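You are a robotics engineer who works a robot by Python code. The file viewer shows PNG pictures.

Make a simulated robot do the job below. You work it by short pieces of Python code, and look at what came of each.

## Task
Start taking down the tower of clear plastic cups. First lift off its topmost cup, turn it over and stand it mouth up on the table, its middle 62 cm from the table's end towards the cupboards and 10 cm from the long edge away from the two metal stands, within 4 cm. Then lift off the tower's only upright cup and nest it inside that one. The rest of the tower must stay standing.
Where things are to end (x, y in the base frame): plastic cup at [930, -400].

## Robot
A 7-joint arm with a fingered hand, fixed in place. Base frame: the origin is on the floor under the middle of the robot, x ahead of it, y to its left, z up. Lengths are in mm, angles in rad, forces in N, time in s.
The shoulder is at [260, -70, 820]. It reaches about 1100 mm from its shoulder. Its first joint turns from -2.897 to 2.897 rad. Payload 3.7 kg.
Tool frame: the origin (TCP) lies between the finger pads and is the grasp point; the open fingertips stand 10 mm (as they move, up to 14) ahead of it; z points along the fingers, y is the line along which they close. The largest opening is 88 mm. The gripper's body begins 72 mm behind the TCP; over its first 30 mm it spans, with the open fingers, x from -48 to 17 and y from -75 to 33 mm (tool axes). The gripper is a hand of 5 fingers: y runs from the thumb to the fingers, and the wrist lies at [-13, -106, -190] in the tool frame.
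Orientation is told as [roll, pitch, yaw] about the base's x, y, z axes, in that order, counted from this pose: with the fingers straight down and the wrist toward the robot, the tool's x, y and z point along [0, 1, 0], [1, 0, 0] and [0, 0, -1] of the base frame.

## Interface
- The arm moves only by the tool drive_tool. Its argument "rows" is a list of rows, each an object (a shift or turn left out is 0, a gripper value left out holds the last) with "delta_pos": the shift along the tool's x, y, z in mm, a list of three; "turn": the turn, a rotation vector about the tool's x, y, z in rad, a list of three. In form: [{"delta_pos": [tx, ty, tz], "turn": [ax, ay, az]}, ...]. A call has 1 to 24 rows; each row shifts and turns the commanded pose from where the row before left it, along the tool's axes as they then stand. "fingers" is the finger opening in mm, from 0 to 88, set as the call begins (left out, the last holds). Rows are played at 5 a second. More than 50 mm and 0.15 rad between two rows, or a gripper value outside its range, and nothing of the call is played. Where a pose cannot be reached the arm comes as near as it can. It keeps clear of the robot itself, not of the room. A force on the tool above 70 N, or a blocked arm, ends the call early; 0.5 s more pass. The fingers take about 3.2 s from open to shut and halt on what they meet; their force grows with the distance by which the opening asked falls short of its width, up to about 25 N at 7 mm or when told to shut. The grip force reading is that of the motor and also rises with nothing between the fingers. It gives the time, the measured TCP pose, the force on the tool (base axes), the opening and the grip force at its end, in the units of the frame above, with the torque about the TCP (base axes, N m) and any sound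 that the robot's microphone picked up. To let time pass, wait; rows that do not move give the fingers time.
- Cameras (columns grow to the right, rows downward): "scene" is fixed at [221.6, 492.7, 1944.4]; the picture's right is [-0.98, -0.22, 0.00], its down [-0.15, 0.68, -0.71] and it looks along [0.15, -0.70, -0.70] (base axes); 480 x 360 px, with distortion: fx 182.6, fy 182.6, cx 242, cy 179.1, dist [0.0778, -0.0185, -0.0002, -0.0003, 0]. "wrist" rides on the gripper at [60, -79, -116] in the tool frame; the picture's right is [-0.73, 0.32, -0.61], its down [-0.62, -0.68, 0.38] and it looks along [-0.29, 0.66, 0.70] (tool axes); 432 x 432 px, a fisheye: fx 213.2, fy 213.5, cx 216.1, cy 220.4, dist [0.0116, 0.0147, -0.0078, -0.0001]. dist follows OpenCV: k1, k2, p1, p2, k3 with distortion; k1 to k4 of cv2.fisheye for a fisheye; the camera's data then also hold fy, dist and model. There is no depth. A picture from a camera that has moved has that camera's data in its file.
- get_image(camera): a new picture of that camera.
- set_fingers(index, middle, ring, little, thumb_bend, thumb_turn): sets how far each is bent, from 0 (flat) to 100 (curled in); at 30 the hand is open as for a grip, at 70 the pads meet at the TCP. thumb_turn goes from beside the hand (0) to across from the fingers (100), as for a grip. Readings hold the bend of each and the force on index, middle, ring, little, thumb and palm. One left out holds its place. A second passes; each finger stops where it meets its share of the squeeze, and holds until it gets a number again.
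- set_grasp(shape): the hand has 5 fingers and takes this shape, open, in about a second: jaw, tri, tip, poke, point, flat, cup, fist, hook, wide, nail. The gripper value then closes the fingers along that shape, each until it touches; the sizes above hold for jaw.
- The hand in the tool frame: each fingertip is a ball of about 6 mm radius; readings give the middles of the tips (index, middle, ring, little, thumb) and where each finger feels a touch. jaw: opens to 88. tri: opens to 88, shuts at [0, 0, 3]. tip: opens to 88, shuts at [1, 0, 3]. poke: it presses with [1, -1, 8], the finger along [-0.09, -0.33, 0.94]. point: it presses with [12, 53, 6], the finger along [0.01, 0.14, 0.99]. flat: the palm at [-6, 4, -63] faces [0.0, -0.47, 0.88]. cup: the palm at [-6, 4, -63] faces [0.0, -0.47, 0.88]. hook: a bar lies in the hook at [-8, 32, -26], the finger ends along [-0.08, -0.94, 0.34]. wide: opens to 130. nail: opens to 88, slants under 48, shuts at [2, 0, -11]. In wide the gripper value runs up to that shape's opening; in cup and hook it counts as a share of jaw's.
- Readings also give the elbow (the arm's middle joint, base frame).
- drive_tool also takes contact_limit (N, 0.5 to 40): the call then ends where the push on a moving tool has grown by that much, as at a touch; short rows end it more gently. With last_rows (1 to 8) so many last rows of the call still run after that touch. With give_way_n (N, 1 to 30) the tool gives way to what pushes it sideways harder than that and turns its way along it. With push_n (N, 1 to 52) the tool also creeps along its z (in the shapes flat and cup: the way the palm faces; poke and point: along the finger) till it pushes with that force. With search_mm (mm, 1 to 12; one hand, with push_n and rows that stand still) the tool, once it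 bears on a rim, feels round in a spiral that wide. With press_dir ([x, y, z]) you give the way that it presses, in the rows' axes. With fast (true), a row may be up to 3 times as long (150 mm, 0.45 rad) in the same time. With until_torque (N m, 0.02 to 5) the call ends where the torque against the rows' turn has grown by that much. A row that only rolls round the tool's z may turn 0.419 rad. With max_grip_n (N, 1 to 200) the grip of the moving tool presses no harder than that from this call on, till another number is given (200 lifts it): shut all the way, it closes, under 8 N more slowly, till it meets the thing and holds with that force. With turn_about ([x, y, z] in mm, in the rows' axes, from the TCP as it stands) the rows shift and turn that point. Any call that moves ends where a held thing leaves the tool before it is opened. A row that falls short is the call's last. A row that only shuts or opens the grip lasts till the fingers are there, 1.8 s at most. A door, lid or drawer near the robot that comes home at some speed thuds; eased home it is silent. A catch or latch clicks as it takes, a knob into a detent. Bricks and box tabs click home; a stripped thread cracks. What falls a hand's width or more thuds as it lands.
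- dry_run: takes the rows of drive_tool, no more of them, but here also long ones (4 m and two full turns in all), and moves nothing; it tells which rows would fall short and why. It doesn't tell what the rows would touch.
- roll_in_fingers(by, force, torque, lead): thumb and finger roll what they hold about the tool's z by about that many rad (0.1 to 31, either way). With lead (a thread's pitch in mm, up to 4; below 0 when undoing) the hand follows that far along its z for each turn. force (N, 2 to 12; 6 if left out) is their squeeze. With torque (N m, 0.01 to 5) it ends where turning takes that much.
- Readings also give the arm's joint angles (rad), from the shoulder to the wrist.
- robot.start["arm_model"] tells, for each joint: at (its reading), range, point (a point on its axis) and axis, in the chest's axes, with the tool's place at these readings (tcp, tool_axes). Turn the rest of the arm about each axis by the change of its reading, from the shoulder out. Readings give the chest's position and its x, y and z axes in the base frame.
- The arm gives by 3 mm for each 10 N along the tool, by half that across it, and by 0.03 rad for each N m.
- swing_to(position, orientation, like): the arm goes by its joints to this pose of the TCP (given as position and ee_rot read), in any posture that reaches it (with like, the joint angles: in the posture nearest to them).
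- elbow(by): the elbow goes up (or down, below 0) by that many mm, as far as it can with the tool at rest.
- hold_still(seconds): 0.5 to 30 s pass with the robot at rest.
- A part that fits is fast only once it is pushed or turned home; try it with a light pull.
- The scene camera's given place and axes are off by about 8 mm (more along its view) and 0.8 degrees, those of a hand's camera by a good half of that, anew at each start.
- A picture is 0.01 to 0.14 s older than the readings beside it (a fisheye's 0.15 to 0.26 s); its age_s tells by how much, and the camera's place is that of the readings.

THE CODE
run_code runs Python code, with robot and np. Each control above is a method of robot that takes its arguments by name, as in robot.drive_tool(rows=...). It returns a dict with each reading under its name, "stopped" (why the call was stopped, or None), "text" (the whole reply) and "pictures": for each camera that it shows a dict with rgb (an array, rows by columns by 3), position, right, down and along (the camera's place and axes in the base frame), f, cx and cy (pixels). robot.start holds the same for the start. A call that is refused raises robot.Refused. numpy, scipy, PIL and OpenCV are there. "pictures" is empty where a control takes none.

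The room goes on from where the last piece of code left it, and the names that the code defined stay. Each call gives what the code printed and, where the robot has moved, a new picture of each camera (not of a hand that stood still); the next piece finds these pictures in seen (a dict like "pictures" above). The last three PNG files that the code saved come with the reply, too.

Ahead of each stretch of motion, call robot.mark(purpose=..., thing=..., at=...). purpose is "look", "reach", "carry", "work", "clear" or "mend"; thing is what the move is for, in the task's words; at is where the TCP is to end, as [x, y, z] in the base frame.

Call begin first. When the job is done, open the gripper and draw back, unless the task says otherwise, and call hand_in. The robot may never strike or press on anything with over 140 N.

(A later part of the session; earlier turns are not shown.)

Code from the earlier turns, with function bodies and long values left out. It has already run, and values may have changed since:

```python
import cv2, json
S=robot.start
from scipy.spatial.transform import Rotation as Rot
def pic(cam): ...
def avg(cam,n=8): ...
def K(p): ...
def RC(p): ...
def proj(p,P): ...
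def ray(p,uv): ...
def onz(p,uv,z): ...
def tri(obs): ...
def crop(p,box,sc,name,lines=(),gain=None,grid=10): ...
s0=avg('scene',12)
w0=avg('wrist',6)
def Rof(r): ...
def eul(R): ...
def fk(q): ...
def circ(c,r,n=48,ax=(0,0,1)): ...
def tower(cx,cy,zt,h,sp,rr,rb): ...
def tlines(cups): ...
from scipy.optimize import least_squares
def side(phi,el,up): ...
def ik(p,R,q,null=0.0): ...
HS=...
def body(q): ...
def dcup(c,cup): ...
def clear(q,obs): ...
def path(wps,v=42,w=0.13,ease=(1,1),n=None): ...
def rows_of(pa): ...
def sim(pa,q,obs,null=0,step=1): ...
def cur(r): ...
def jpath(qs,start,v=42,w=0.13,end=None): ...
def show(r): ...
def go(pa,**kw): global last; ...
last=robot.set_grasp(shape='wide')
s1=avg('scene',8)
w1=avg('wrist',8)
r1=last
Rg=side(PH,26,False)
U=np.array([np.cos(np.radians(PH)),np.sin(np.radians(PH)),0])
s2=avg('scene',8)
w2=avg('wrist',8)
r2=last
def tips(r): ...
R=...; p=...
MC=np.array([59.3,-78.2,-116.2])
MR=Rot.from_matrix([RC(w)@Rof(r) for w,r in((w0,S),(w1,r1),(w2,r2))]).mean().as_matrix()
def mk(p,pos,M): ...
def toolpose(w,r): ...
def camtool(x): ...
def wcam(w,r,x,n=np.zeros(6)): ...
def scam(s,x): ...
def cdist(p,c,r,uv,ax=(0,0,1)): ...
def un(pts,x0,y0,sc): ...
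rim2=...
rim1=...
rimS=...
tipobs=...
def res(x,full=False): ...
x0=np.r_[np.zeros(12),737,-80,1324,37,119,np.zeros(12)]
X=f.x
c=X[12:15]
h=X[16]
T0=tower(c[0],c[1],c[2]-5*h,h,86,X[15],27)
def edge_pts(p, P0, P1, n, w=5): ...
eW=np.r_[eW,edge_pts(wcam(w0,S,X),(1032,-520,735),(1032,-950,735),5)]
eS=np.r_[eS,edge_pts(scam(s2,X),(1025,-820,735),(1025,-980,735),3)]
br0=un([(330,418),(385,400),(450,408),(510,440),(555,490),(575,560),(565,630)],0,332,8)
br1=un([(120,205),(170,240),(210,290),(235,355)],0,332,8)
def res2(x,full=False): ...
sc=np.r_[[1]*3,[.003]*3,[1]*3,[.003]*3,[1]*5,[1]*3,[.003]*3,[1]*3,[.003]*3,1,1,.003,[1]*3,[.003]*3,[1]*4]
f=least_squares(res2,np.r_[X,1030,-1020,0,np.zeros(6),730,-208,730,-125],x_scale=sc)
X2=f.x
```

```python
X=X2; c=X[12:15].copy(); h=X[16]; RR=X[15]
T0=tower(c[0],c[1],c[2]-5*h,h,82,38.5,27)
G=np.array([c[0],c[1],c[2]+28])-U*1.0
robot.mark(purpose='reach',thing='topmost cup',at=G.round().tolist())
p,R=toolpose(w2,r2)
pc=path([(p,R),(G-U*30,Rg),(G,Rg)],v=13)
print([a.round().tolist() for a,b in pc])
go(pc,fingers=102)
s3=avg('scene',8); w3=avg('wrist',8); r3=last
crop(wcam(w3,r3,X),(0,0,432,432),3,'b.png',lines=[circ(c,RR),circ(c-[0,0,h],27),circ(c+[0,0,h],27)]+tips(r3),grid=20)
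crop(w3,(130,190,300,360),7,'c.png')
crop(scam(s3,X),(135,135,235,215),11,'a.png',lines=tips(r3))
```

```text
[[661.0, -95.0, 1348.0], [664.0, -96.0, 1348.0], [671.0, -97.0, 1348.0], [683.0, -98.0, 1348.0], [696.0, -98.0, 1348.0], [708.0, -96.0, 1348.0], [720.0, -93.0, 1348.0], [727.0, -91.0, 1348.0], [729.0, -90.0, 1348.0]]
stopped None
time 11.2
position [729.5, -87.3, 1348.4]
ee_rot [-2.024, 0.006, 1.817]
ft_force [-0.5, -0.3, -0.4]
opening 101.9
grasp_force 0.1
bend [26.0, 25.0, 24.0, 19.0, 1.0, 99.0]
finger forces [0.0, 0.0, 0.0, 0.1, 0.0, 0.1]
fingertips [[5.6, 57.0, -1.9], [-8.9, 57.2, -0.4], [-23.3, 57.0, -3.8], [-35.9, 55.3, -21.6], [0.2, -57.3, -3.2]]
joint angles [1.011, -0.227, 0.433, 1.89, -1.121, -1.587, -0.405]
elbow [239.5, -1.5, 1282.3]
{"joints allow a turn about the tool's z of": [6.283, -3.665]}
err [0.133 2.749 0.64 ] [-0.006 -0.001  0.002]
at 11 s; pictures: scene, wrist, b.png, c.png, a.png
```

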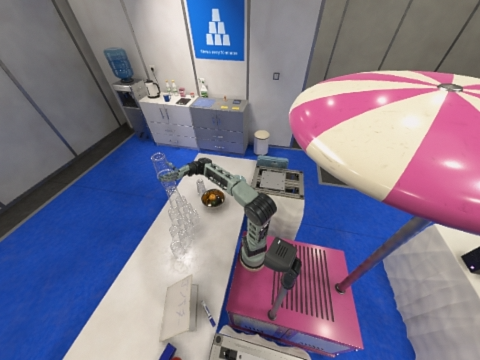

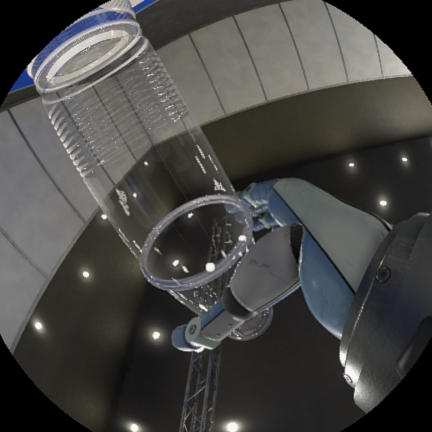

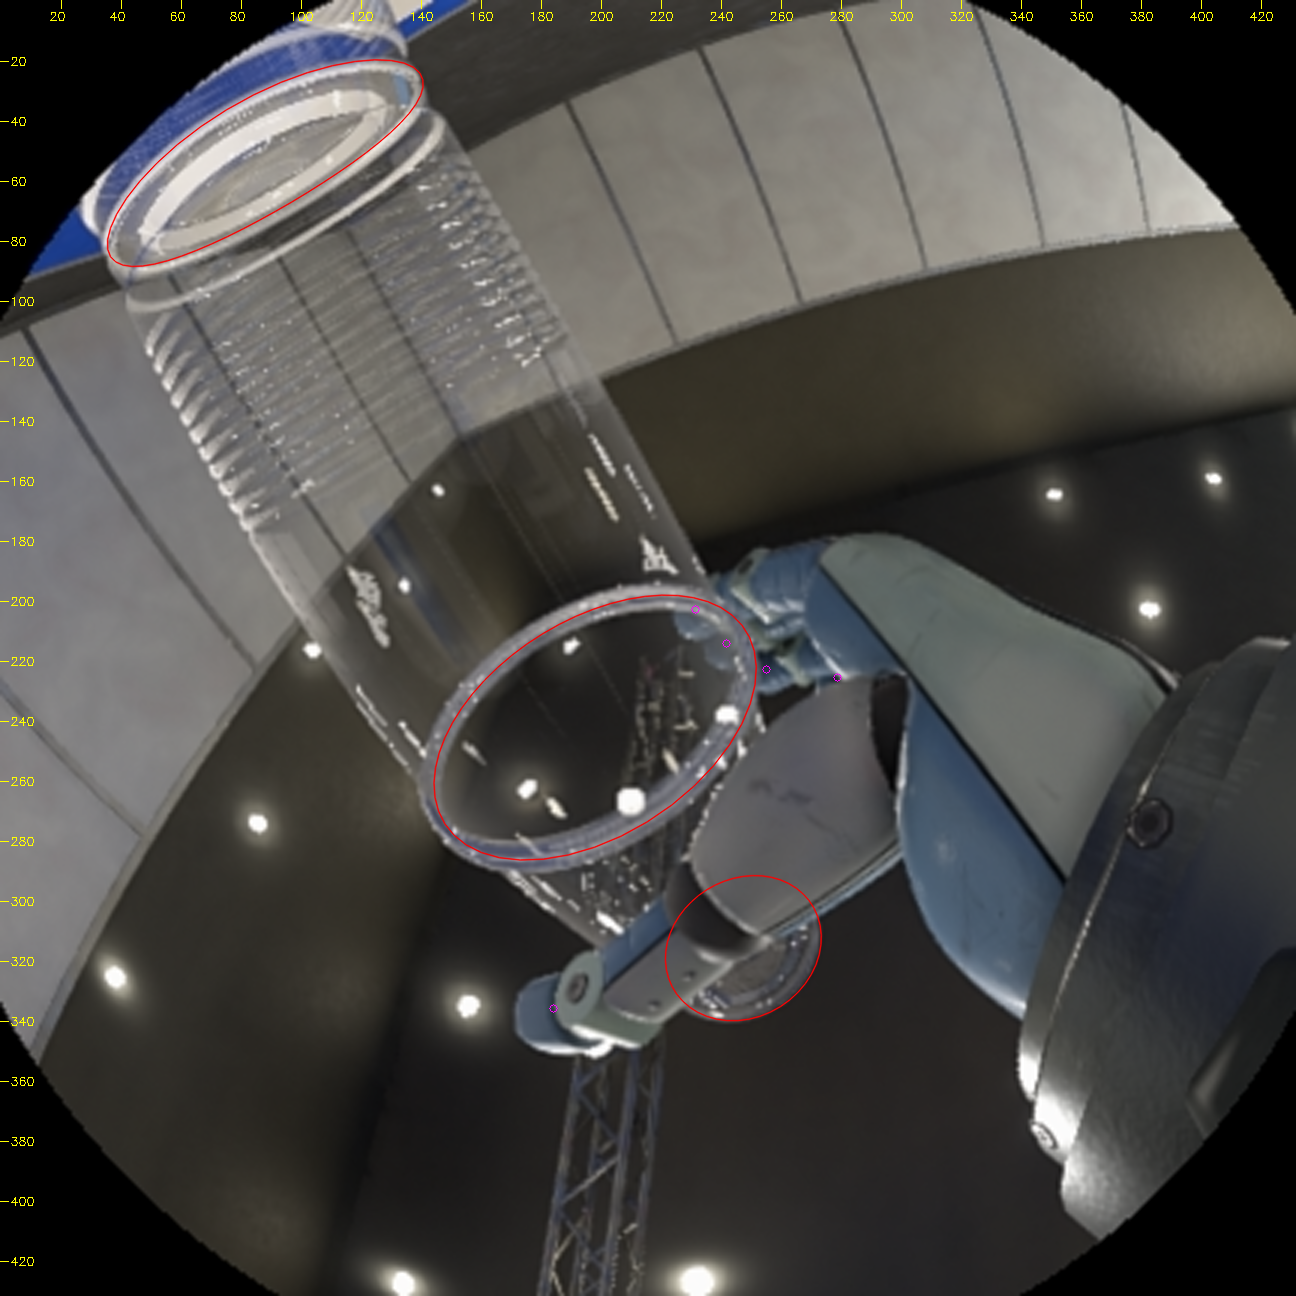

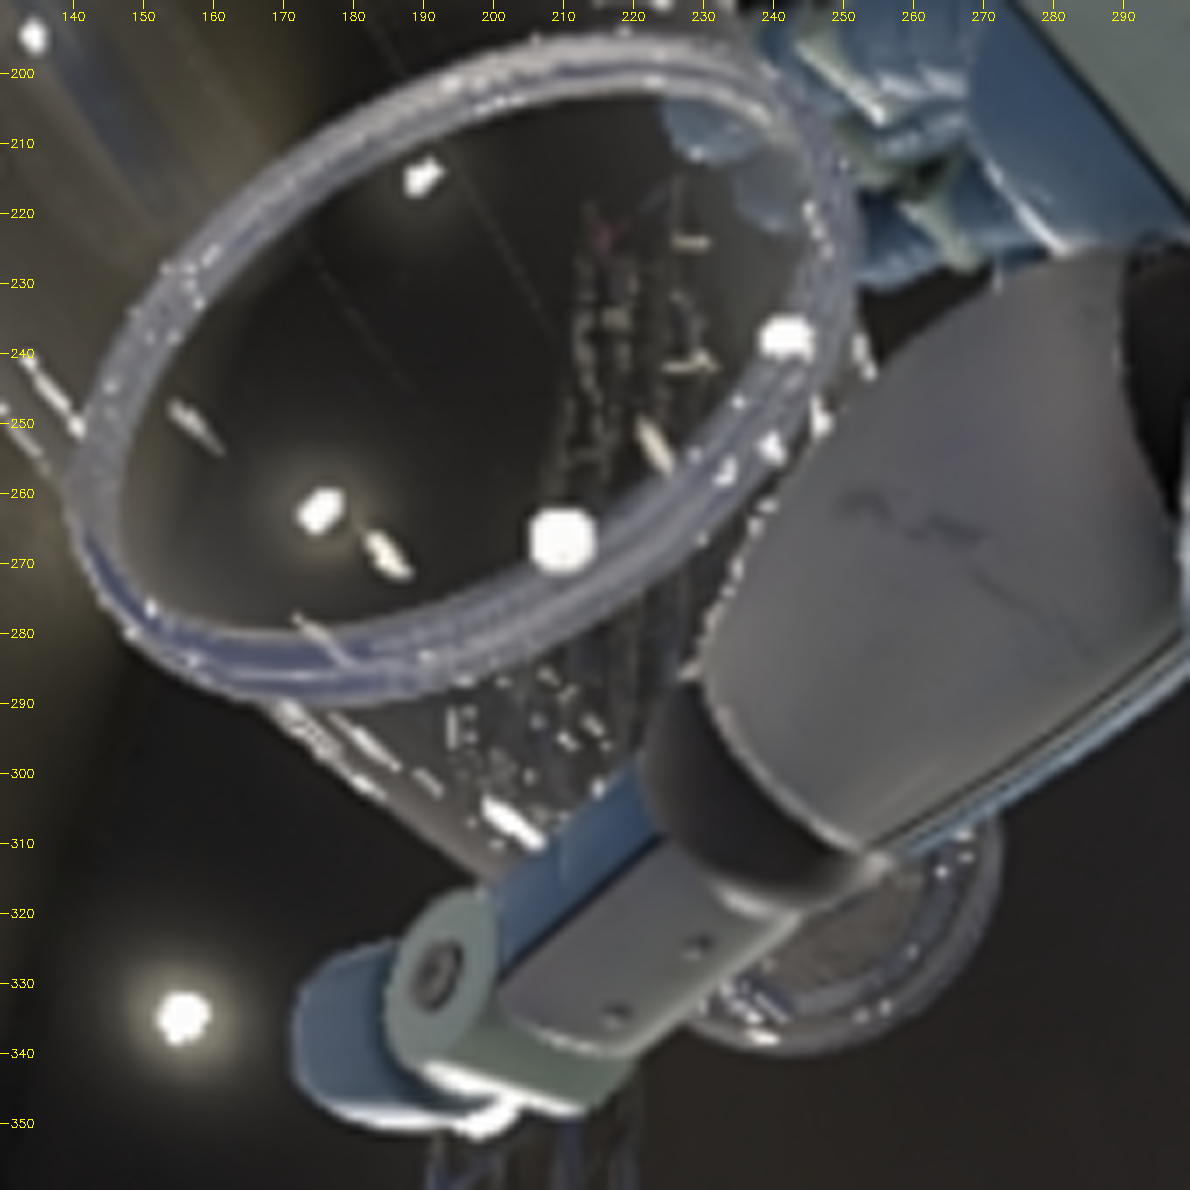

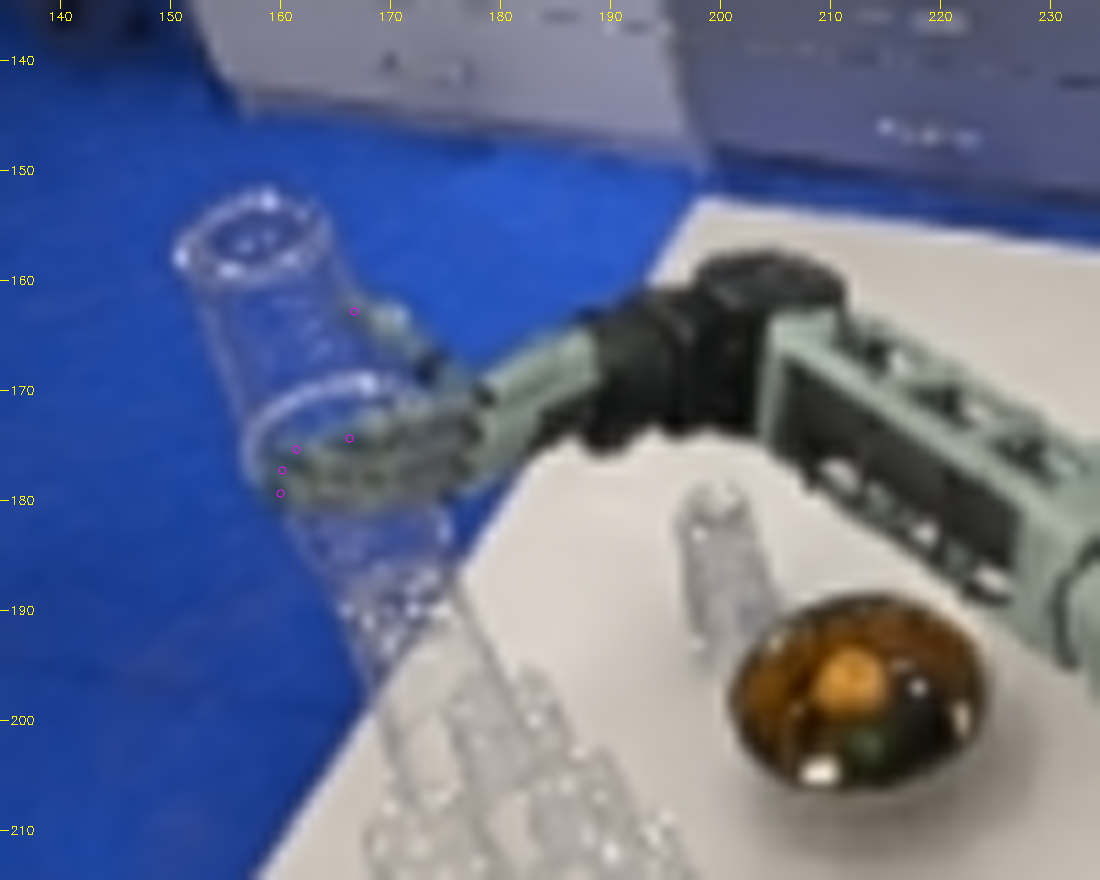

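```python
rim3=un([(620,63),(500,83),(400,125),(300,185),(200,275),(130,370),(97,480),(110,570),(170,640),(290,668),(430,652),(560,595),(690,505),(780,385),(830,270),(822,170),(780,105),(710,70)],130,190,7)
def res3(x,full=False):
    o=res2(x[:42],True); n=x[42:48]; a=wcam(w3,r3,x,n); c=x[12:15]
    o['n3']=np.r_[n[:3],n[3:]/.002]; o['rim3']=cdist(a,c,x[15],rim3)/.5; o['row']=o['row']/3
    return o if full else np.concatenate(list(o.values()))
f=least_squares(res3,np.r_[X,np.zeros(6)],x_scale=np.r_[sc,1,1,1,[.003]*3]); X3=f.x
print(X3,'table',X3[14]-5*X3[16]); print(res3(X3,True)['rim3'],res3(X3,True)['tips'])
p,R=toolpose(w3,r3); print(p); p=p+X3[42:45]
V=np.array([-U[1],U[0],0]); d=X3[12:15]-p; print('cup rel: along',d@U,'lateral',d@V,'z',d[2])
Cov=np.linalg.inv(f.jac.T@f.jac); 
for D in (U,V):
    g=np.zeros(48); g[12:15]=D; g[42:45]=-D; print(np.sqrt(g@Cov@g))
```

```text
[    1.565     1.695    -0.999    -0.002     0.004    -0.006    -1.538    -4.184     0.447    -0.001     0.        0.013   730.765   -89.712
  1319.684    37.038   115.977     0.187    -0.142    -0.47      0.       -0.       -0.        0.782     1.006     0.357     0.001    -0.001
     0.     1030.166 -1020.976     0.001    -0.367    -0.076    -0.114    -0.        0.        0.      733.404  -205.957   729.744  -117.254
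    -1.144    -0.638    -0.344    -0.001     0.001    -0.   ] table 739.7996511724323
[ 0.268  0.139  0.73   0.472  0.365 -0.443  0.081  0.089 -0.423  0.929 -0.105  0.189 -1.048  1.078  0.134  0.626 -0.521 -0.538] [ 0.324  0.904  0.472  0.217 -0.328  0.717  0.277 -0.112  0.584  0.179 -0.326 -0.789  0.375 -0.714 -0.8   -0.404]
[ 730.472  -88.75  1348.934]
cup rel: along 1.315182883051727 lateral -0.661775761679143 z -28.905481016592148
0.8055868805524926
0.8191144742244423
at 11 s; pictures: none, as the robot has not moved
```

```python
X=X3; c=X[12:15].copy(); h=X[16]; RR=X[15]
last=robot.drive_tool(rows=[{'delta_pos':[0,-0.7,0]},{},{}],fingers=58,max_grip_n=4); show(last); print(last['text'])
w4=avg('wrist',6); r4=last
crop(wcam(w4,r4,X,X[42:48]),(100,150,320,370),5,'b.png',lines=[circ(c,RR),circ(c-[0,0,h],27),circ(c+[0,0,h],27)]+tips(r4),grid=20)
```

```text
stopped None
time 13.0
position [729.8, -89.6, 1347.3]
ee_rot [-2.024, 0.006, 1.817]
ft_force [-0.3, -0.5, 0.2]
opening 60.5
grasp_force 4.1
bend [42.0, 42.0, 44.0, 47.0, 42.0, 99.0]
finger forces [1.9, 0.7, 0.7, 0.1, 3.3, 0.0]
fingertips [[5.4, 36.0, 3.1], [-8.8, 36.5, 2.9], [-22.2, 35.0, 0.0], [-35.7, 32.8, -9.8], [-0.5, -37.2, 2.1]]
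joint angles [1.011, -0.227, 0.431, 1.89, -1.121, -1.587, -0.405]
elbow [239.5, -1.5, 1282.3]
{'mean force': [-0.15, -0.17, 0.16], 'touch': [[4.7, 32.8, 0.9], [-8.6, 31.7, 3.2], [-22.1, 30.5, 0.6], None, [0.3, -33.3, 1.6]], "joints allow a turn about the tool's z of": [6.283, -3.665]}
time: 13.0
position: [729.8, -89.6, 1347.3]
ee_rot: [-2.024, 0.006, 1.817]
ft_force: [-0.3, -0.5, 0.2]
mean force: [-0.15, -0.17, 0.16]
moment: [-0.03, 0.01, -0.01]
opening: 60.5
grasp_force: 4.1
shape: wide
bend: [42.0, 42.0, 44.0, 47.0, 42.0, 99.0]
finger forces: [1.9, 0.7, 0.7, 0.1, 3.3, 0.0]
fingertips: [[5.4, 36.0, 3.1], [-8.8, 36.5, 2.9], [-22.2, 35.0, 0.0], [-35.7, 32.8, -9.8], [-0.5, -37.2, 2.1]]
touch: [[4.7, 32.8, 0.9], [-8.6, 31.7, 3.2], [-22.1, 30.5, 0.6], -, [0.3, -33.3, 1.6]]
joint angles: [1.011, -0.227, 0.431, 1.89, -1.121, -1.587, -0.405]
elbow: [239.5, -1.5, 1282.3]
joints allow a turn about the tool's z of: [6.283, -3.665]
chest position: [261.0, -0.7, 820.2]
chest axes: [[1.0, 0.0, -0.0009], [0.0, 1.0, 0.0003], [0.0009, -0.0003, 1.0]]
at 13 s; pictures: scene, wrist, b.png
```

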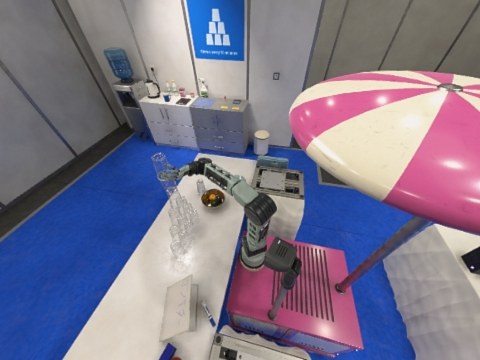

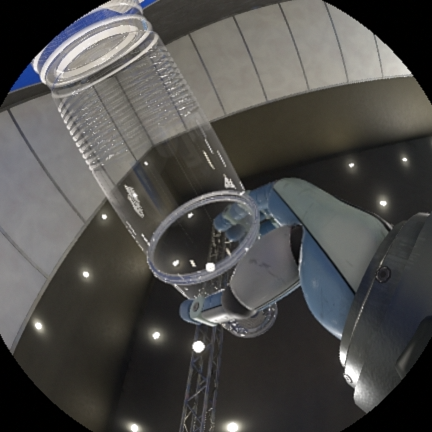

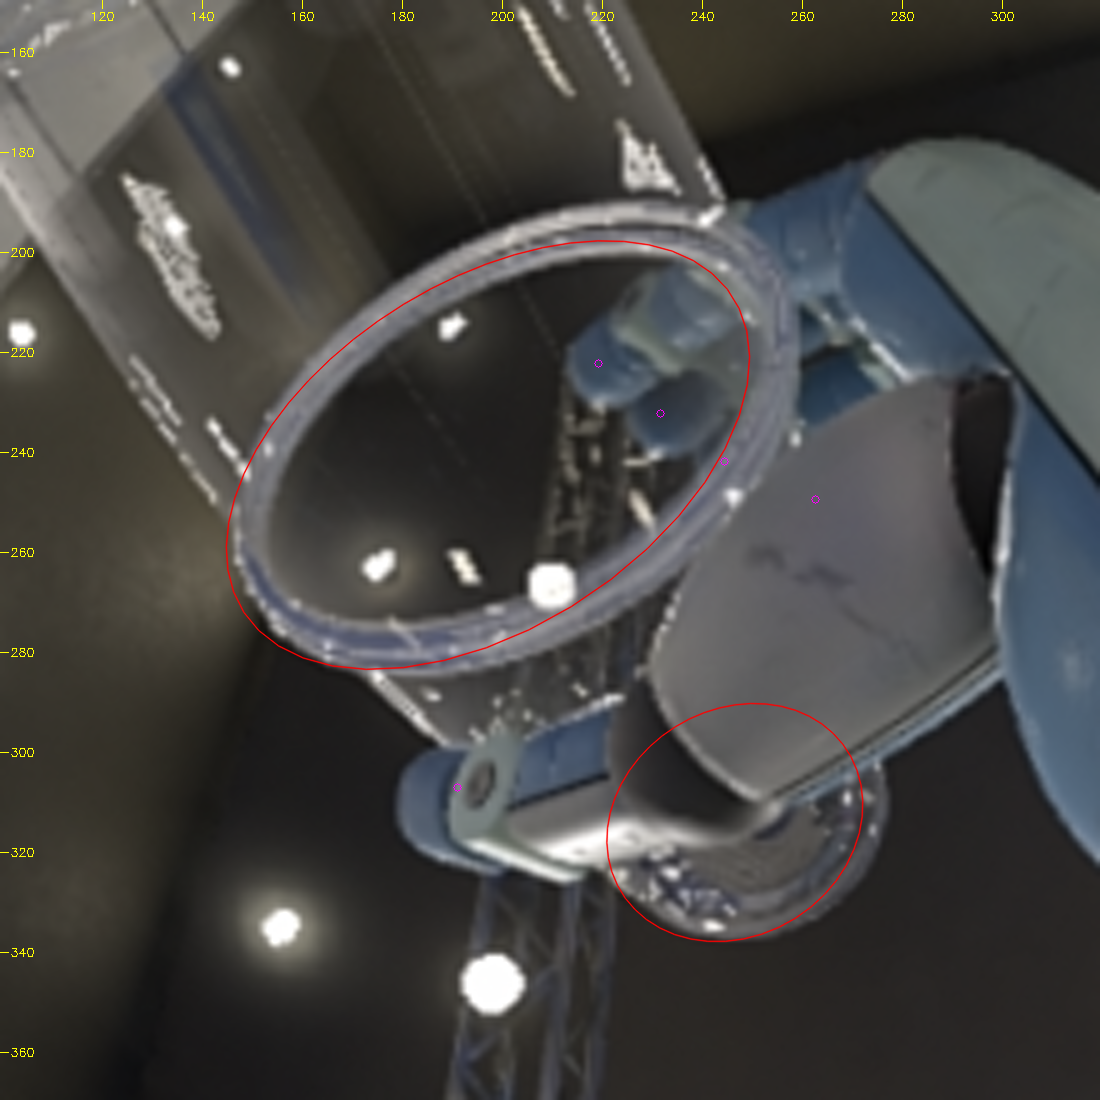

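```python
ZT=740.
sc_=scam(s1,X)
for z in (800,820,840): print(z,onz(sc_,[(200.8,198.5),(224.3,196.5),(213,188.6),(211.5,206.5)],z).round().tolist())
print('stack',onz(sc_,[(201.5,192.5)],ZT),[onz(sc_,[(199,181)],z).round() for z in (860,880)],onz(wcam(w0,S,X),[(185,428)],ZT))
OTH=[(785,-482,ZT,880,39,28),(643,-380,ZT,825,60,95),(712,-700,ZT,850,45,45)]
T0=tower(c[0],c[1]+3,ZT,h,84,38.5,27); T1=T0[:-1]
HS0=list(HS); upc=Rg.T@np.array([0,0,1.])
HS=HS0+[(tuple(upc*s),r) for s,r in((5,36),(35,34),(65,33))]
B=np.array([930,-400,ZT+h-28]); 
for phi in (10,15,20,25):
    qb,e=ik(B,side(phi,-26,True),[.5,.5,0,1.9,-.5,-.6,2.0],.5); print(phi,qb,fk(qb)[2][5],clear(qb,T1),[clear(qb,[o]) for o in OTH])
Rb=side(17,-26,True)
p,R=cur(last)
def Rz(a): return Rot.from_euler('z',a,degrees=True).as_matrix()
lift=[(p+[0,0,z],R) for z in (0,1,3,7,14)]
q1,e=ik(p+[0,0,60],R,last['joint angles'])
qh,e=ik(B+[0,0,110],Rb,[.5,.5,0,1.9,-.5,-.6,2.0],.5); print(qh)
qm=q1*.65+qh*.35; qm[0]+=.22
print(fk(qm)[:2],fk(qm)[2][5])
Wj=jpath([q1,qm,qh],(p+[0,0,60],R),end=(B+[0,0,110],Rb))
pd=lift[:-1]+path([lift[-1],(p+[-1,-3,45],R)]+Wj[1:],v=40,w=.135)
print(len(pd)); qq=sim(pd,last['joint angles'],T1+OTH,null=.005)
```

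```text
800 [[737.0, -366.0, 800.0], [558.0, -424.0, 800.0], [676.0, -488.0, 800.0], [628.0, -307.0, 800.0]]
820 [[728.0, -351.0, 820.0], [552.0, -408.0, 820.0], [668.0, -471.0, 820.0], [620.0, -293.0, 820.0]]
840 [[719.0, -336.0, 840.0], [546.0, -392.0, 840.0], [660.0, -454.0, 840.0], [613.0, -279.0, 840.0]]
stack [[ 782.747 -475.237  740.   ]] [array([[ 793., -496.,  860.]]), array([[ 782., -478.,  880.]])] [[ 777.166 -494.446  740.   ]]
10 [ 0.491  0.507 -0.001  2.     0.054 -0.579  1.251] [ 738.152 -326.269  899.923] (35, 11, 0) [(31, 7, 0), (14, 11, 0), (237, 6, 0)]
15 [ 0.524  0.512 -0.     1.99  -0.152 -0.578  1.382] [ 732.459 -343.265  899.925] (50, 11, 0) [(25, 8, 0), (13, 11, 0), (235, 6, 0)]
20 [ 0.555  0.52  -0.     1.975 -0.353 -0.588  1.51 ] [ 728.268 -360.691  899.926] (67, 11, 0) [(16, 8, 0), (13, 11, 0), (230, 7, 0)]
25 [ 0.585  0.531 -0.     1.954 -0.546 -0.61   1.631] [ 725.611 -378.417  899.926] (84, 11, 0) [(7, 8, 0), (13, 11, 0), (219, 11, 0)]
[ 0.536  0.359 -0.001  1.908 -0.371 -0.357  1.587]
(array([ 780.242, -373.179, 1315.125]), array([[ 0.196,  0.172,  0.965],
       [ 0.83 ,  0.495, -0.257],
       [-0.522,  0.852, -0.045]])) [ 576.309 -387.335 1240.083]
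33
0 [ 730.  -90. 1347.] [ 0.98 -0.22  0.41  1.9  -1.13 -1.58 -0.41] 0.0 elb [ 238.   -7. 1284.] wr [ 585. -236. 1276.] (-4, 12, 10)
1 [ 730.  -90. 1348.] [ 0.96 -0.22  0.39  1.89 -1.13 -1.57 -0.41] 0.0 elb [ 236.   -9. 1284.] wr [ 585. -236. 1277.] (-3, 12, 10)
2 [ 730.  -90. 1350.] [ 0.93 -0.22  0.37  1.89 -1.14 -1.57 -0.41] 0.0 elb [ 235.  -11. 1285.] wr [ 585. -236. 1279.] (-1, 12, 10)
3 [ 730.  -90. 1354.] [ 0.91 -0.22  0.35  1.88 -1.14 -1.56 -0.41] 0.0 elb [ 234.  -13. 1285.] wr [ 585. -236. 1283.] (3, 12, 10)
4 [ 730.  -90. 1361.] [ 0.88 -0.21  0.33  1.86 -1.14 -1.55 -0.39] 0.0 elb [ 232.  -15. 1285.] wr [ 585. -236. 1290.] (8, 5, 10)
5 [ 729.  -90. 1369.] [ 0.86 -0.21  0.31  1.84 -1.15 -1.54 -0.38] 0.0 elb [ 231.  -17. 1285.] wr [ 584. -236. 1298.] (13, 5, 10)
6 [ 729.  -92. 1392.] [ 0.84 -0.21  0.29  1.79 -1.16 -1.52 -0.33] 0.0 elb [ 232.  -20. 1285.] wr [ 584. -239. 1321.] (30, 7, 10)
7 [ 738. -123. 1404.] [ 0.84 -0.18  0.26  1.75 -1.13 -1.46 -0.23] 0.0 elb [ 238.  -30. 1287.] wr [ 584. -256. 1329.] (45, 7, 10)
8 [ 749. -154. 1398.] [ 0.83 -0.16  0.23  1.76 -1.1  -1.41 -0.16] 0.0 elb [ 243.  -38. 1288.] wr [ 584. -273. 1319.] (47, 5, 10)
9 [ 757. -187. 1389.] [ 0.83 -0.14  0.2   1.77 -1.07 -1.37 -0.08] 0.0 elb [ 249.  -46. 1288.] wr [ 584. -291. 1308.] (52, 5, 10)
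10 [ 764. -221. 1380.] [ 0.83 -0.12  0.17  1.77 -1.03 -1.32 -0.01] 0.0 elb [ 255.  -54. 1289.] wr [ 583. -310. 1298.] (68, 5, 10)
11 [ 768. -255. 1370.] [ 0.83 -0.1   0.14  1.78 -1.   -1.29  0.07] 0.0 elb [ 261.  -62. 1289.] wr [ 581. -328. 1287.] (91, 5, 10)
12 [ 772. -287. 1358.] [ 0.83 -0.08  0.11  1.78 -0.96 -1.24  0.14] 0.0 elb [ 267.  -71. 1289.] wr [ 579. -344. 1275.] (116, 5, 10)
13 [ 776. -318. 1345.] [ 0.84 -0.06  0.09  1.79 -0.93 -1.2   0.22] 0.0 elb [ 273.  -79. 1289.] wr [ 578. -360. 1264.] (143, 5, 10)
14 [ 778. -347. 1330.] [ 0.84 -0.04  0.07  1.8  -0.9  -1.16  0.3 ] 0.0 elb [ 279.  -87. 1288.] wr [ 577. -375. 1252.] (171, 5, 10)
15 [ 780. -374. 1315.] [ 0.85 -0.01  0.06  1.8  -0.86 -1.12  0.37] 0.0 elb [ 285.  -95. 1288.] wr [ 576. -388. 1240.] (197, 10, 10)
16 [ 783. -398. 1298.] [ 0.85  0.01  0.05  1.81 -0.83 -1.08  0.45] 0.0 elb [ 291. -103. 1287.] wr [ 577. -399. 1227.] (206, 10, 7)
17 [ 786. -420. 1280.] [ 0.85  0.03  0.04  1.82 -0.8  -1.03  0.53] 0.0 elb [ 298. -111. 1286.] wr [ 578. -409. 1214.] (210, 10, 7)
18 [ 790. -440. 1261.] [ 0.86  0.05  0.03  1.82 -0.77 -0.99  0.61] 0.0 elb [ 304. -119. 1284.] wr [ 581. -418. 1201.] (213, 10, 7)
19 [ 794. -456. 1241.] [ 0.86  0.07  0.03  1.83 -0.74 -0.94  0.68] 0.0 elb [ 311. -127. 1283.] wr [ 585. -425. 1188.] (215, 10, 7)
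20 [ 801. -469. 1219.] [ 0.85  0.1   0.03  1.83 -0.71 -0.9   0.76] 0.0 elb [ 318. -135. 1281.] wr [ 591. -430. 1174.] (217, 10, 7)
21 [ 808. -479. 1197.] [ 0.85  0.12  0.03  1.84 -0.68 -0.85  0.84] 0.0 elb [ 325. -143. 1279.] wr [ 598. -433. 1160.] (218, 10, 7)
22 [ 817. -486. 1175.] [ 0.84  0.14  0.04  1.85 -0.65 -0.8   0.91] 0.0 elb [ 333. -150. 1276.] wr [ 607. -434. 1146.] (217, 10, 7)
23 [ 827. -489. 1151.] [ 0.84  0.17  0.05  1.85 -0.62 -0.76  0.99] 0.0 elb [ 341. -157. 1274.] wr [ 617. -434. 1132.] (209, 14, 11)
24 [ 838. -490. 1126.] [ 0.82  0.19  0.06  1.86 -0.59 -0.71  1.06] 0.0 elb [ 350. -164. 1271.] wr [ 629. -431. 1117.] (179, 14, 11)
25 [ 851. -486. 1101.] [ 0.81  0.21  0.07  1.87 -0.56 -0.66  1.13] 0.0 elb [ 359. -170. 1268.] wr [ 642. -426. 1102.] (151, 14, 11)
26 [ 865. -479. 1075.] [ 0.79  0.24  0.08  1.87 -0.53 -0.6   1.2 ] 0.0 elb [ 369. -175. 1264.] wr [ 656. -418. 1087.] (123, 14, 11)
27 [ 879. -469. 1048.] [ 0.77  0.26  0.1   1.88 -0.49 -0.55  1.27] 0.0 elb [ 379. -180. 1260.] wr [ 671. -408. 1071.] (100, 14, 11)
28 [ 893. -455. 1020.] [ 0.74  0.29  0.11  1.89 -0.45 -0.5   1.33] 0.0 elb [ 390. -184. 1256.] wr [ 687. -396. 1056.] (84, 14, 11)
29 [ 907. -438.  991.] [ 0.72  0.31  0.12  1.89 -0.4  -0.44  1.38] 0.0 elb [ 402. -187. 1251.] wr [ 703. -382. 1040.] (80, 14, 11)
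30 [ 920. -417.  962.] [ 0.68  0.34  0.13  1.9  -0.34 -0.39  1.43] 0.0 elb [ 415. -189. 1247.] wr [ 718. -364. 1023.] (77, 7, 11)
31 [ 928. -404.  944.] [ 0.65  0.36  0.13  1.91 -0.3  -0.35  1.46] 0.0 elb [ 423. -188. 1244.] wr [ 728. -354. 1013.] (69, 7, 11)
32 [ 930. -400.  938.] [ 0.64  0.36  0.13  1.91 -0.29 -0.34  1.47] 0.0 elb [ 427. -188. 1242.] wr [ 731. -350. 1010.] (67, 7, 11)
at 13 s; pictures: none, as the robot has not moved
```

```python
robot.mark(purpose='carry',thing='topmost cup',at=B.round().tolist())
p,R=cur(last)
go([(p+np.array(d),R) for d in((0,0,0),(0,0,1),(0,0,3),(0,0,7),(0,0,14),(-1,0,25),(-2,-2,39),(-2,-6,51),(-2,-10,57))])
s5=avg('scene',8); w5=avg('wrist',8); r5=last
crop(wcam(w5,r5,X),(0,0,432,432),3,'b.png',lines=[circ(c,RR),circ(c-[0,0,h],27)]+tips(r5),grid=20)
crop(scam(s5,X),(135,130,235,215),11,'a.png',lines=[circ(c,RR)])
```

```text
stopped None
time 15.0
position [728.0, -101.4, 1404.8]
ee_rot [-2.024, 0.006, 1.817]
ft_force [0.0, -0.3, -0.2]
opening 60.4
grasp_force 4.2
bend [43.0, 43.0, 44.0, 47.0, 43.0, 99.0]
finger forces [1.6, 0.9, 0.5, 0.1, 2.9, 0.0]
fingertips [[5.4, 36.0, 3.1], [-8.7, 36.7, 3.0], [-22.2, 35.0, 0.0], [-35.7, 32.8, -9.8], [-0.2, -36.9, 2.1]]
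joint angles [1.045, -0.213, 0.428, 1.744, -1.129, -1.56, -0.269]
elbow [242.5, -8.9, 1284.6]
{'touch': [[5.0, 31.8, 1.1], [-9.2, 31.3, 3.3], [-21.6, 29.9, 1.2], None, [-0.5, -33.7, 0.4]], "joints allow a turn about the tool's z of": [6.283, -4.014]}
err [ 0.2 -1.8  0.5] [0. 0. 0.]
at 15 s; pictures: scene, wrist, b.png, a.png
```

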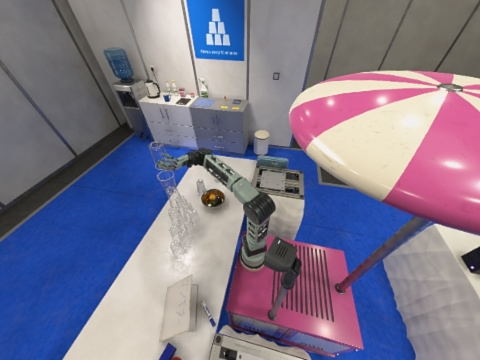

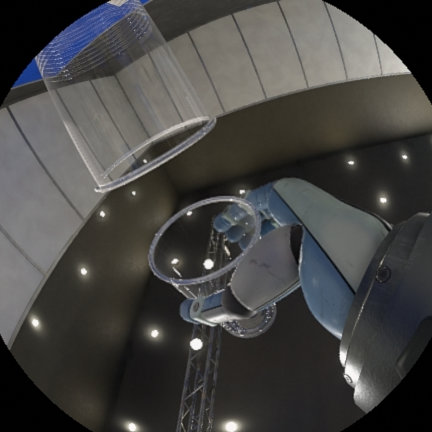

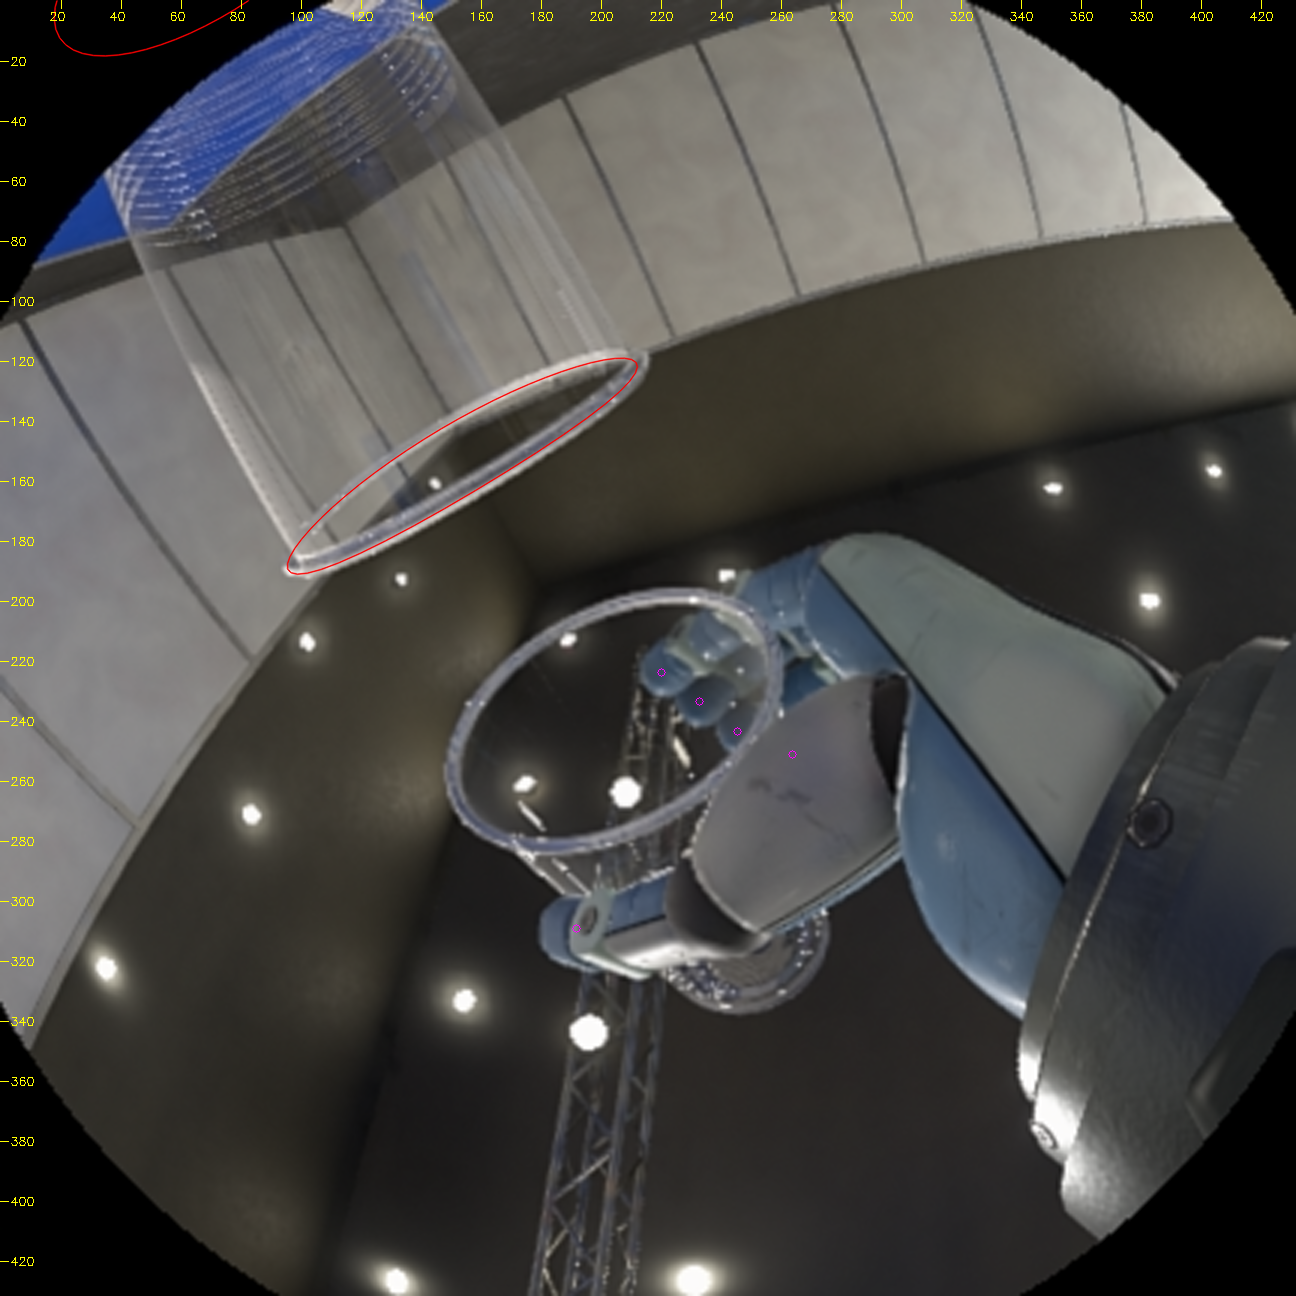

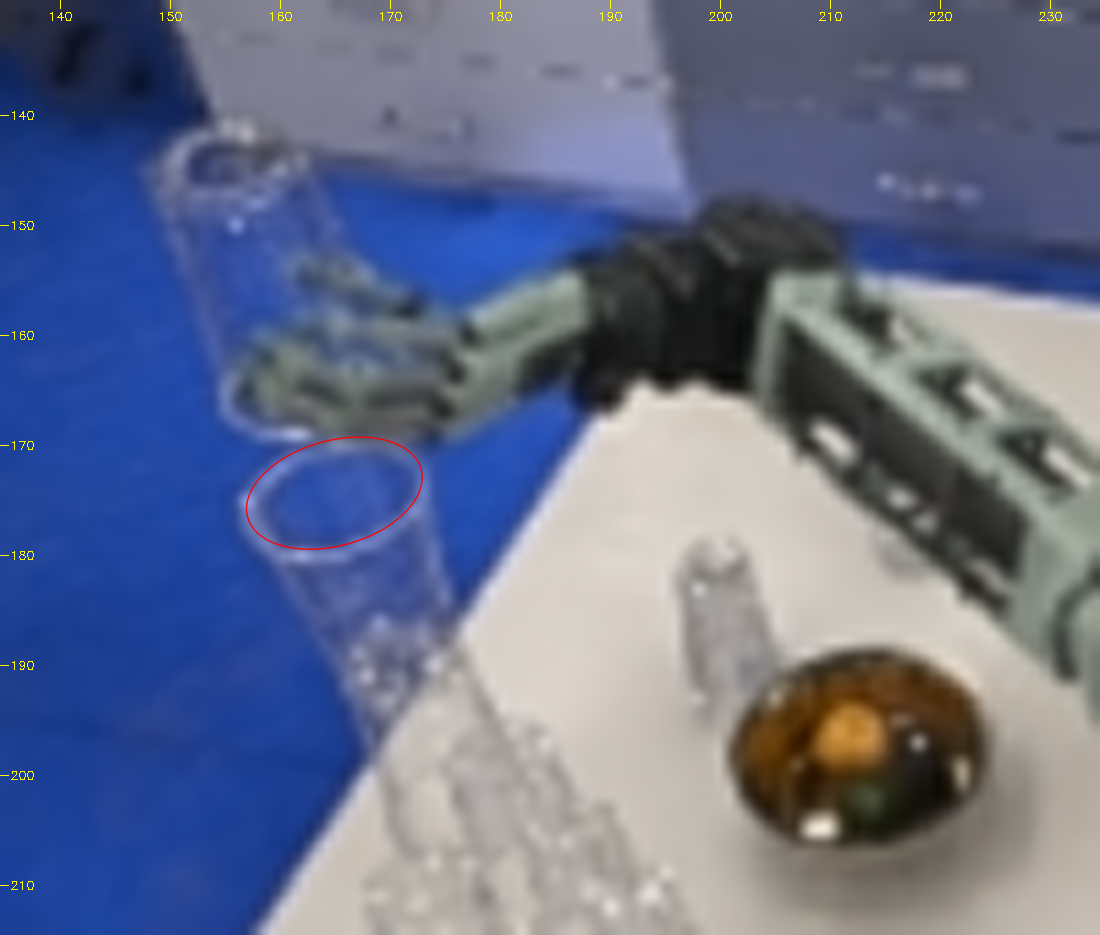

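```python
def ridge(p,cc,r,ax=(0,0,1),n=60,w=5,thr=15):
    g=cv2.GaussianBlur(p['rgb'].mean(2).astype(np.float32),(0,0),1.2); q=proj(p,circ(cc,r,n,ax)); out=[]
    for i in range(n):
        d=q[i+1]-q[i-1 if i else -2]; d/=np.linalg.norm(d); nn=np.array([-d[1],d[0]]); s=np.linspace(-w,w,81); a=(q[i]+s[:,None]*nn).astype(np.float32)
        v=cv2.remap(g,a[None,:,0],a[None,:,1],cv2.INTER_CUBIC)[0]; k=v.argmax(); lo=max(v[:k+1].min(),v[k:].min())
        if v[k]-lo>thr:
            m=np.maximum(v-(v[k]+lo)/2,0); out.append((a*m[:,None]).sum(0)/m.sum())
    return np.array(out)
def axis_of(a0,t):
    a0=np.array(a0,float); u=np.cross(a0,[0.02,1,0.01]); u/=np.linalg.norm(u); v=np.cross(a0,u); a=a0+t[0]*u+t[1]*v; return a/np.linalg.norm(a)
ct=camtool(X); ct['rgb']=w5['rgb']
pk=un([(680,597),(600,612),(520,660),(470,715),(452,770),(470,825),(550,846),(650,822),(720,775),(770,700),(768,640),(730,603)],0,0,3)
ax0=Rof(r5).T@[0,0,1.]
f=least_squares(lambda x:np.r_[cdist(ct,x[:3],RR,pk,axis_of(ax0,x[3:])),x[3:]/.05],np.r_[-27*ax0,0,0],x_scale=[1,1,1,.02,.02])
pk=ridge(ct,f.x[:3],RR,axis_of(ax0,f.x[3:]))
bs=un([(680,985),(715,1008),(750,1012),(790,997),(820,965),(829,930)],0,0,3)
f=least_squares(lambda x:np.r_[cdist(ct,x[:3],RR,pk,axis_of(ax0,x[3:])),cdist(ct,x[:3]+(h-9)*axis_of(ax0,x[3:]),27.8,bs,axis_of(ax0,x[3:]))*.5],f.x,x_scale=[1,1,1,.02,.02],loss='soft_l1',f_scale=.5)
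rimT=f.x[:3]; axT=axis_of(ax0,f.x[3:]); print(rimT,axT,ax0,np.degrees(f.x[3:]),f.fun.round(1))
cw=wcam(w5,r5,X); pk2=ridge(cw,c-[0,0,1],RR,w=4)
f=least_squares(lambda x:cdist(cw,x,RR,pk2),c,loss='soft_l1',f_scale=.5); c2=f.x; print(c2,c,f.fun.round(1))
crop(ct,(130,180,300,350),6,'a.png',lines=[circ(rimT,RR,ax=axT),circ(rimT+axT*(h-1),26,ax=axT),(circ(rimT+axT*(h-9),27.8,ax=axT),(0,255,0))])
```

```text
[ 22.869   3.046 -13.537] [-0.887 -0.03   0.462] [-0.899 -0.006  0.438] [-1.567  1.346] [-0.1  0.   0.1  0.2  0.   0.5  1.   0.9  1.2 -0.4 -1.4 -0.6  0.3 -0.   0.2  0.2  0.1  0.4  0.1  0.2 -0.1 -0.5 -3.   0.2  0.1  0.5  0.1 -0.4  0.2
  0.4 -0.3 -0.   0.   0.1  0.1  0.4  0.2 -0.3  0.2 -0.3 -0.5 -0.6 -0.5 -0.5 -0.5  3.7  1.4 -0.4 -0.3 -0.3 -0.2 -0.1  1.7  0.5 -0.6 -1.4 -1.9 -1.9]
[ 729.254  -91.228 1319.001] [ 730.765  -89.712 1319.684] [-0.1 -0.1 -0.1 -0.1 -0.3 -0.4 -0.3 -0.4 -0.4 -0.3 -0.2  0.6  1.1  0.5 -1.  -1.  -0.9 -0.8 -0.6  1.6  1.   1.5  0.1 -0.2 -0.3  0.6  0.9  0.8  0.8
  0.7  0.4  0.2  0.1  0.1 -0. ]
at 15 s; pictures: a.png
```

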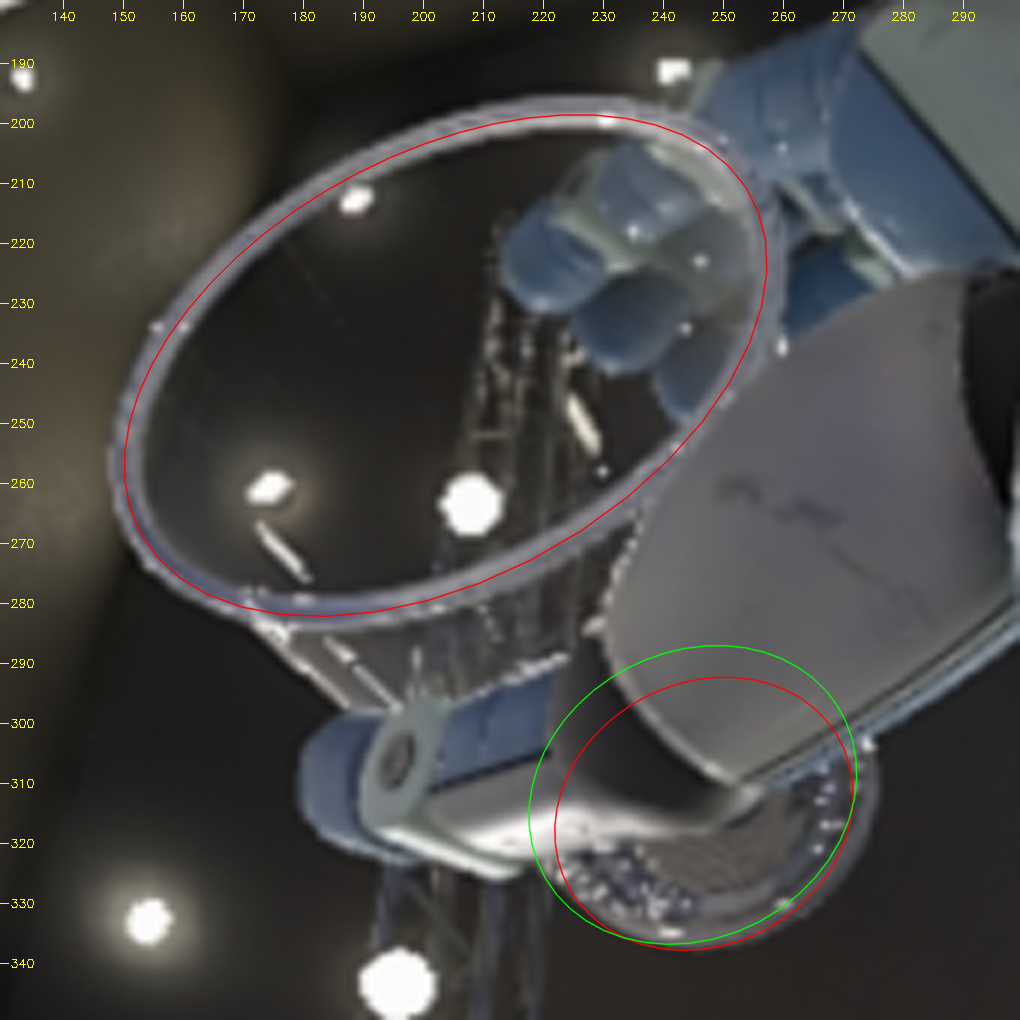

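```python
p,R=cur(last); H=B+[0,0,100]
qh,e=ik(H,Rb,qh,.5); q1,e=ik(p,R,last['joint angles'],.5)
qm=q1*.65+qh*.35; qm[0]+=.2
pd=path(jpath([q1,qm,qh],(p,R),end=(H,Rb)),v=40,w=.135,n=24)
rw=rows_of(pd); print(max(np.linalg.norm(r['delta_pos']) for r in rw),max(np.linalg.norm(r['turn']) for r in rw))
qq=sim(pd,last['joint angles'],T1+OTH,null=.002)
print(robot.dry_run(rows=rw)['text'])
```

```text
40.10376338413889 0.1495406635406306
0 [ 728. -101. 1405.] [ 1.03 -0.21  0.42  1.74 -1.13 -1.56 -0.28] 0.0 elb [ 245.  -11. 1285.] wr [ 583. -247. 1334.] (43, 7, 10)
1 [ 732. -108. 1403.] [ 1.02 -0.2   0.41  1.75 -1.13 -1.54 -0.26] 0.0 elb [ 246.  -14. 1285.] wr [ 584. -251. 1331.] (42, 5, 10)
2 [ 742. -129. 1396.] [ 1.02 -0.18  0.4   1.75 -1.12 -1.5  -0.21] 0.0 elb [ 249.  -22. 1286.] wr [ 587. -262. 1323.] (39, 5, 10)
3 [ 759. -164. 1384.] [ 1.02 -0.15  0.38  1.76 -1.1  -1.43 -0.13] 0.0 elb [ 256.  -34. 1288.] wr [ 591. -281. 1311.] (36, 5, 10)
4 [ 772. -199. 1371.] [ 1.02 -0.12  0.36  1.77 -1.07 -1.36 -0.05] 0.0 elb [ 263.  -47. 1288.] wr [ 593. -299. 1297.] (44, 5, 10)
5 [ 783. -233. 1356.] [ 1.01 -0.1   0.35  1.77 -1.04 -1.3   0.03] 0.0 elb [ 269.  -58. 1289.] wr [ 596. -316. 1283.] (63, 5, 10)
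6 [ 793. -266. 1340.] [ 1.01 -0.07  0.33  1.78 -1.01 -1.24  0.11] 0.0 elb [ 276.  -70. 1289.] wr [ 598. -332. 1269.] (90, 5, 10)
7 [ 801. -297. 1323.] [ 1.01 -0.04  0.31  1.79 -0.98 -1.18  0.19] 0.0 elb [ 282.  -81. 1288.] wr [ 600. -347. 1255.] (119, 5, 10)
8 [ 808. -325. 1304.] [ 1.   -0.01  0.3   1.8  -0.95 -1.12  0.27] 0.0 elb [ 289.  -92. 1288.] wr [ 603. -360. 1241.] (148, 5, 10)
9 [ 815. -350. 1284.] [ 1.    0.01  0.29  1.81 -0.91 -1.07  0.35] 0.0 elb [ 295. -103. 1287.] wr [ 607. -372. 1226.] (169, 10, 7)
10 [ 823. -371. 1263.] [ 0.99  0.04  0.28  1.81 -0.87 -1.01  0.43] 0.0 elb [ 302. -113. 1285.] wr [ 612. -380. 1211.] (169, 10, 7)
11 [ 830. -389. 1242.] [ 0.98  0.07  0.27  1.82 -0.83 -0.96  0.51] 0.0 elb [ 309. -123. 1284.] wr [ 618. -387. 1195.] (168, 10, 7)
12 [ 839. -403. 1219.] [ 0.97  0.09  0.27  1.83 -0.79 -0.9   0.59] 0.0 elb [ 316. -133. 1281.] wr [ 625. -392. 1180.] (167, 10, 7)
13 [ 848. -414. 1196.] [ 0.96  0.12  0.26  1.84 -0.75 -0.85  0.67] 0.0 elb [ 324. -142. 1279.] wr [ 633. -395. 1164.] (166, 10, 7)
14 [ 857. -423. 1171.] [ 0.94  0.15  0.26  1.85 -0.71 -0.8   0.74] 0.0 elb [ 332. -151. 1276.] wr [ 642. -397. 1148.] (166, 10, 7)
15 [ 866. -429. 1146.] [ 0.93  0.17  0.27  1.85 -0.66 -0.75  0.82] 0.0 elb [ 340. -160. 1273.] wr [ 651. -397. 1132.] (165, 10, 7)
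16 [ 876. -432. 1120.] [ 0.92  0.2   0.27  1.86 -0.61 -0.69  0.89] 0.0 elb [ 349. -168. 1270.] wr [ 661. -395. 1116.] (165, 10, 7)
17 [ 885. -433. 1094.] [ 0.9   0.23  0.28  1.87 -0.56 -0.64  0.97] 0.0 elb [ 358. -176. 1266.] wr [ 671. -392. 1099.] (157, 14, 11)
18 [ 895. -432. 1067.] [ 0.88  0.25  0.28  1.88 -0.51 -0.59  1.04] 0.0 elb [ 368. -183. 1262.] wr [ 682. -387. 1082.] (132, 14, 11)
19 [ 904. -428. 1039.] [ 0.86  0.28  0.29  1.89 -0.45 -0.54  1.1 ] 0.0 elb [ 378. -190. 1258.] wr [ 693. -382. 1066.] (111, 14, 11)
20 [ 912. -423. 1011.] [ 0.84  0.31  0.29  1.89 -0.38 -0.49  1.16] 0.0 elb [ 388. -196. 1253.] wr [ 703. -375. 1048.] (97, 14, 11)
21 [ 919. -416.  982.] [ 0.82  0.33  0.3   1.9  -0.31 -0.44  1.22] 0.0 elb [ 399. -202. 1248.] wr [ 713. -367. 1031.] (92, 14, 11)
22 [ 926. -408.  952.] [ 0.79  0.36  0.29  1.91 -0.23 -0.39  1.26] 0.0 elb [ 411. -206. 1243.] wr [ 723. -357. 1014.] (73, 7, 11)
23 [ 929. -402.  934.] [ 0.77  0.38  0.29  1.92 -0.18 -0.36  1.29] 0.0 elb [ 418. -208. 1240.] wr [ 729. -352. 1003.] (62, 7, 11)
24 [ 930. -400.  928.] [ 0.77  0.38  0.28  1.92 -0.17 -0.35  1.31] 0.0 elb [ 421. -209. 1238.] wr [ 731. -350. 1000.] (59, 7, 11)
every row is in reach
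fingertips at the last pose, as now bent (base frame): [[945.0, -429.0, 930.0], [939.0, -431.0, 917.0], [931.0, -432.0, 906.0], [916.0, -435.0, 899.0], [921.0, -360.0, 926.0]]
at 15 s; pictures: scene, wrist
```

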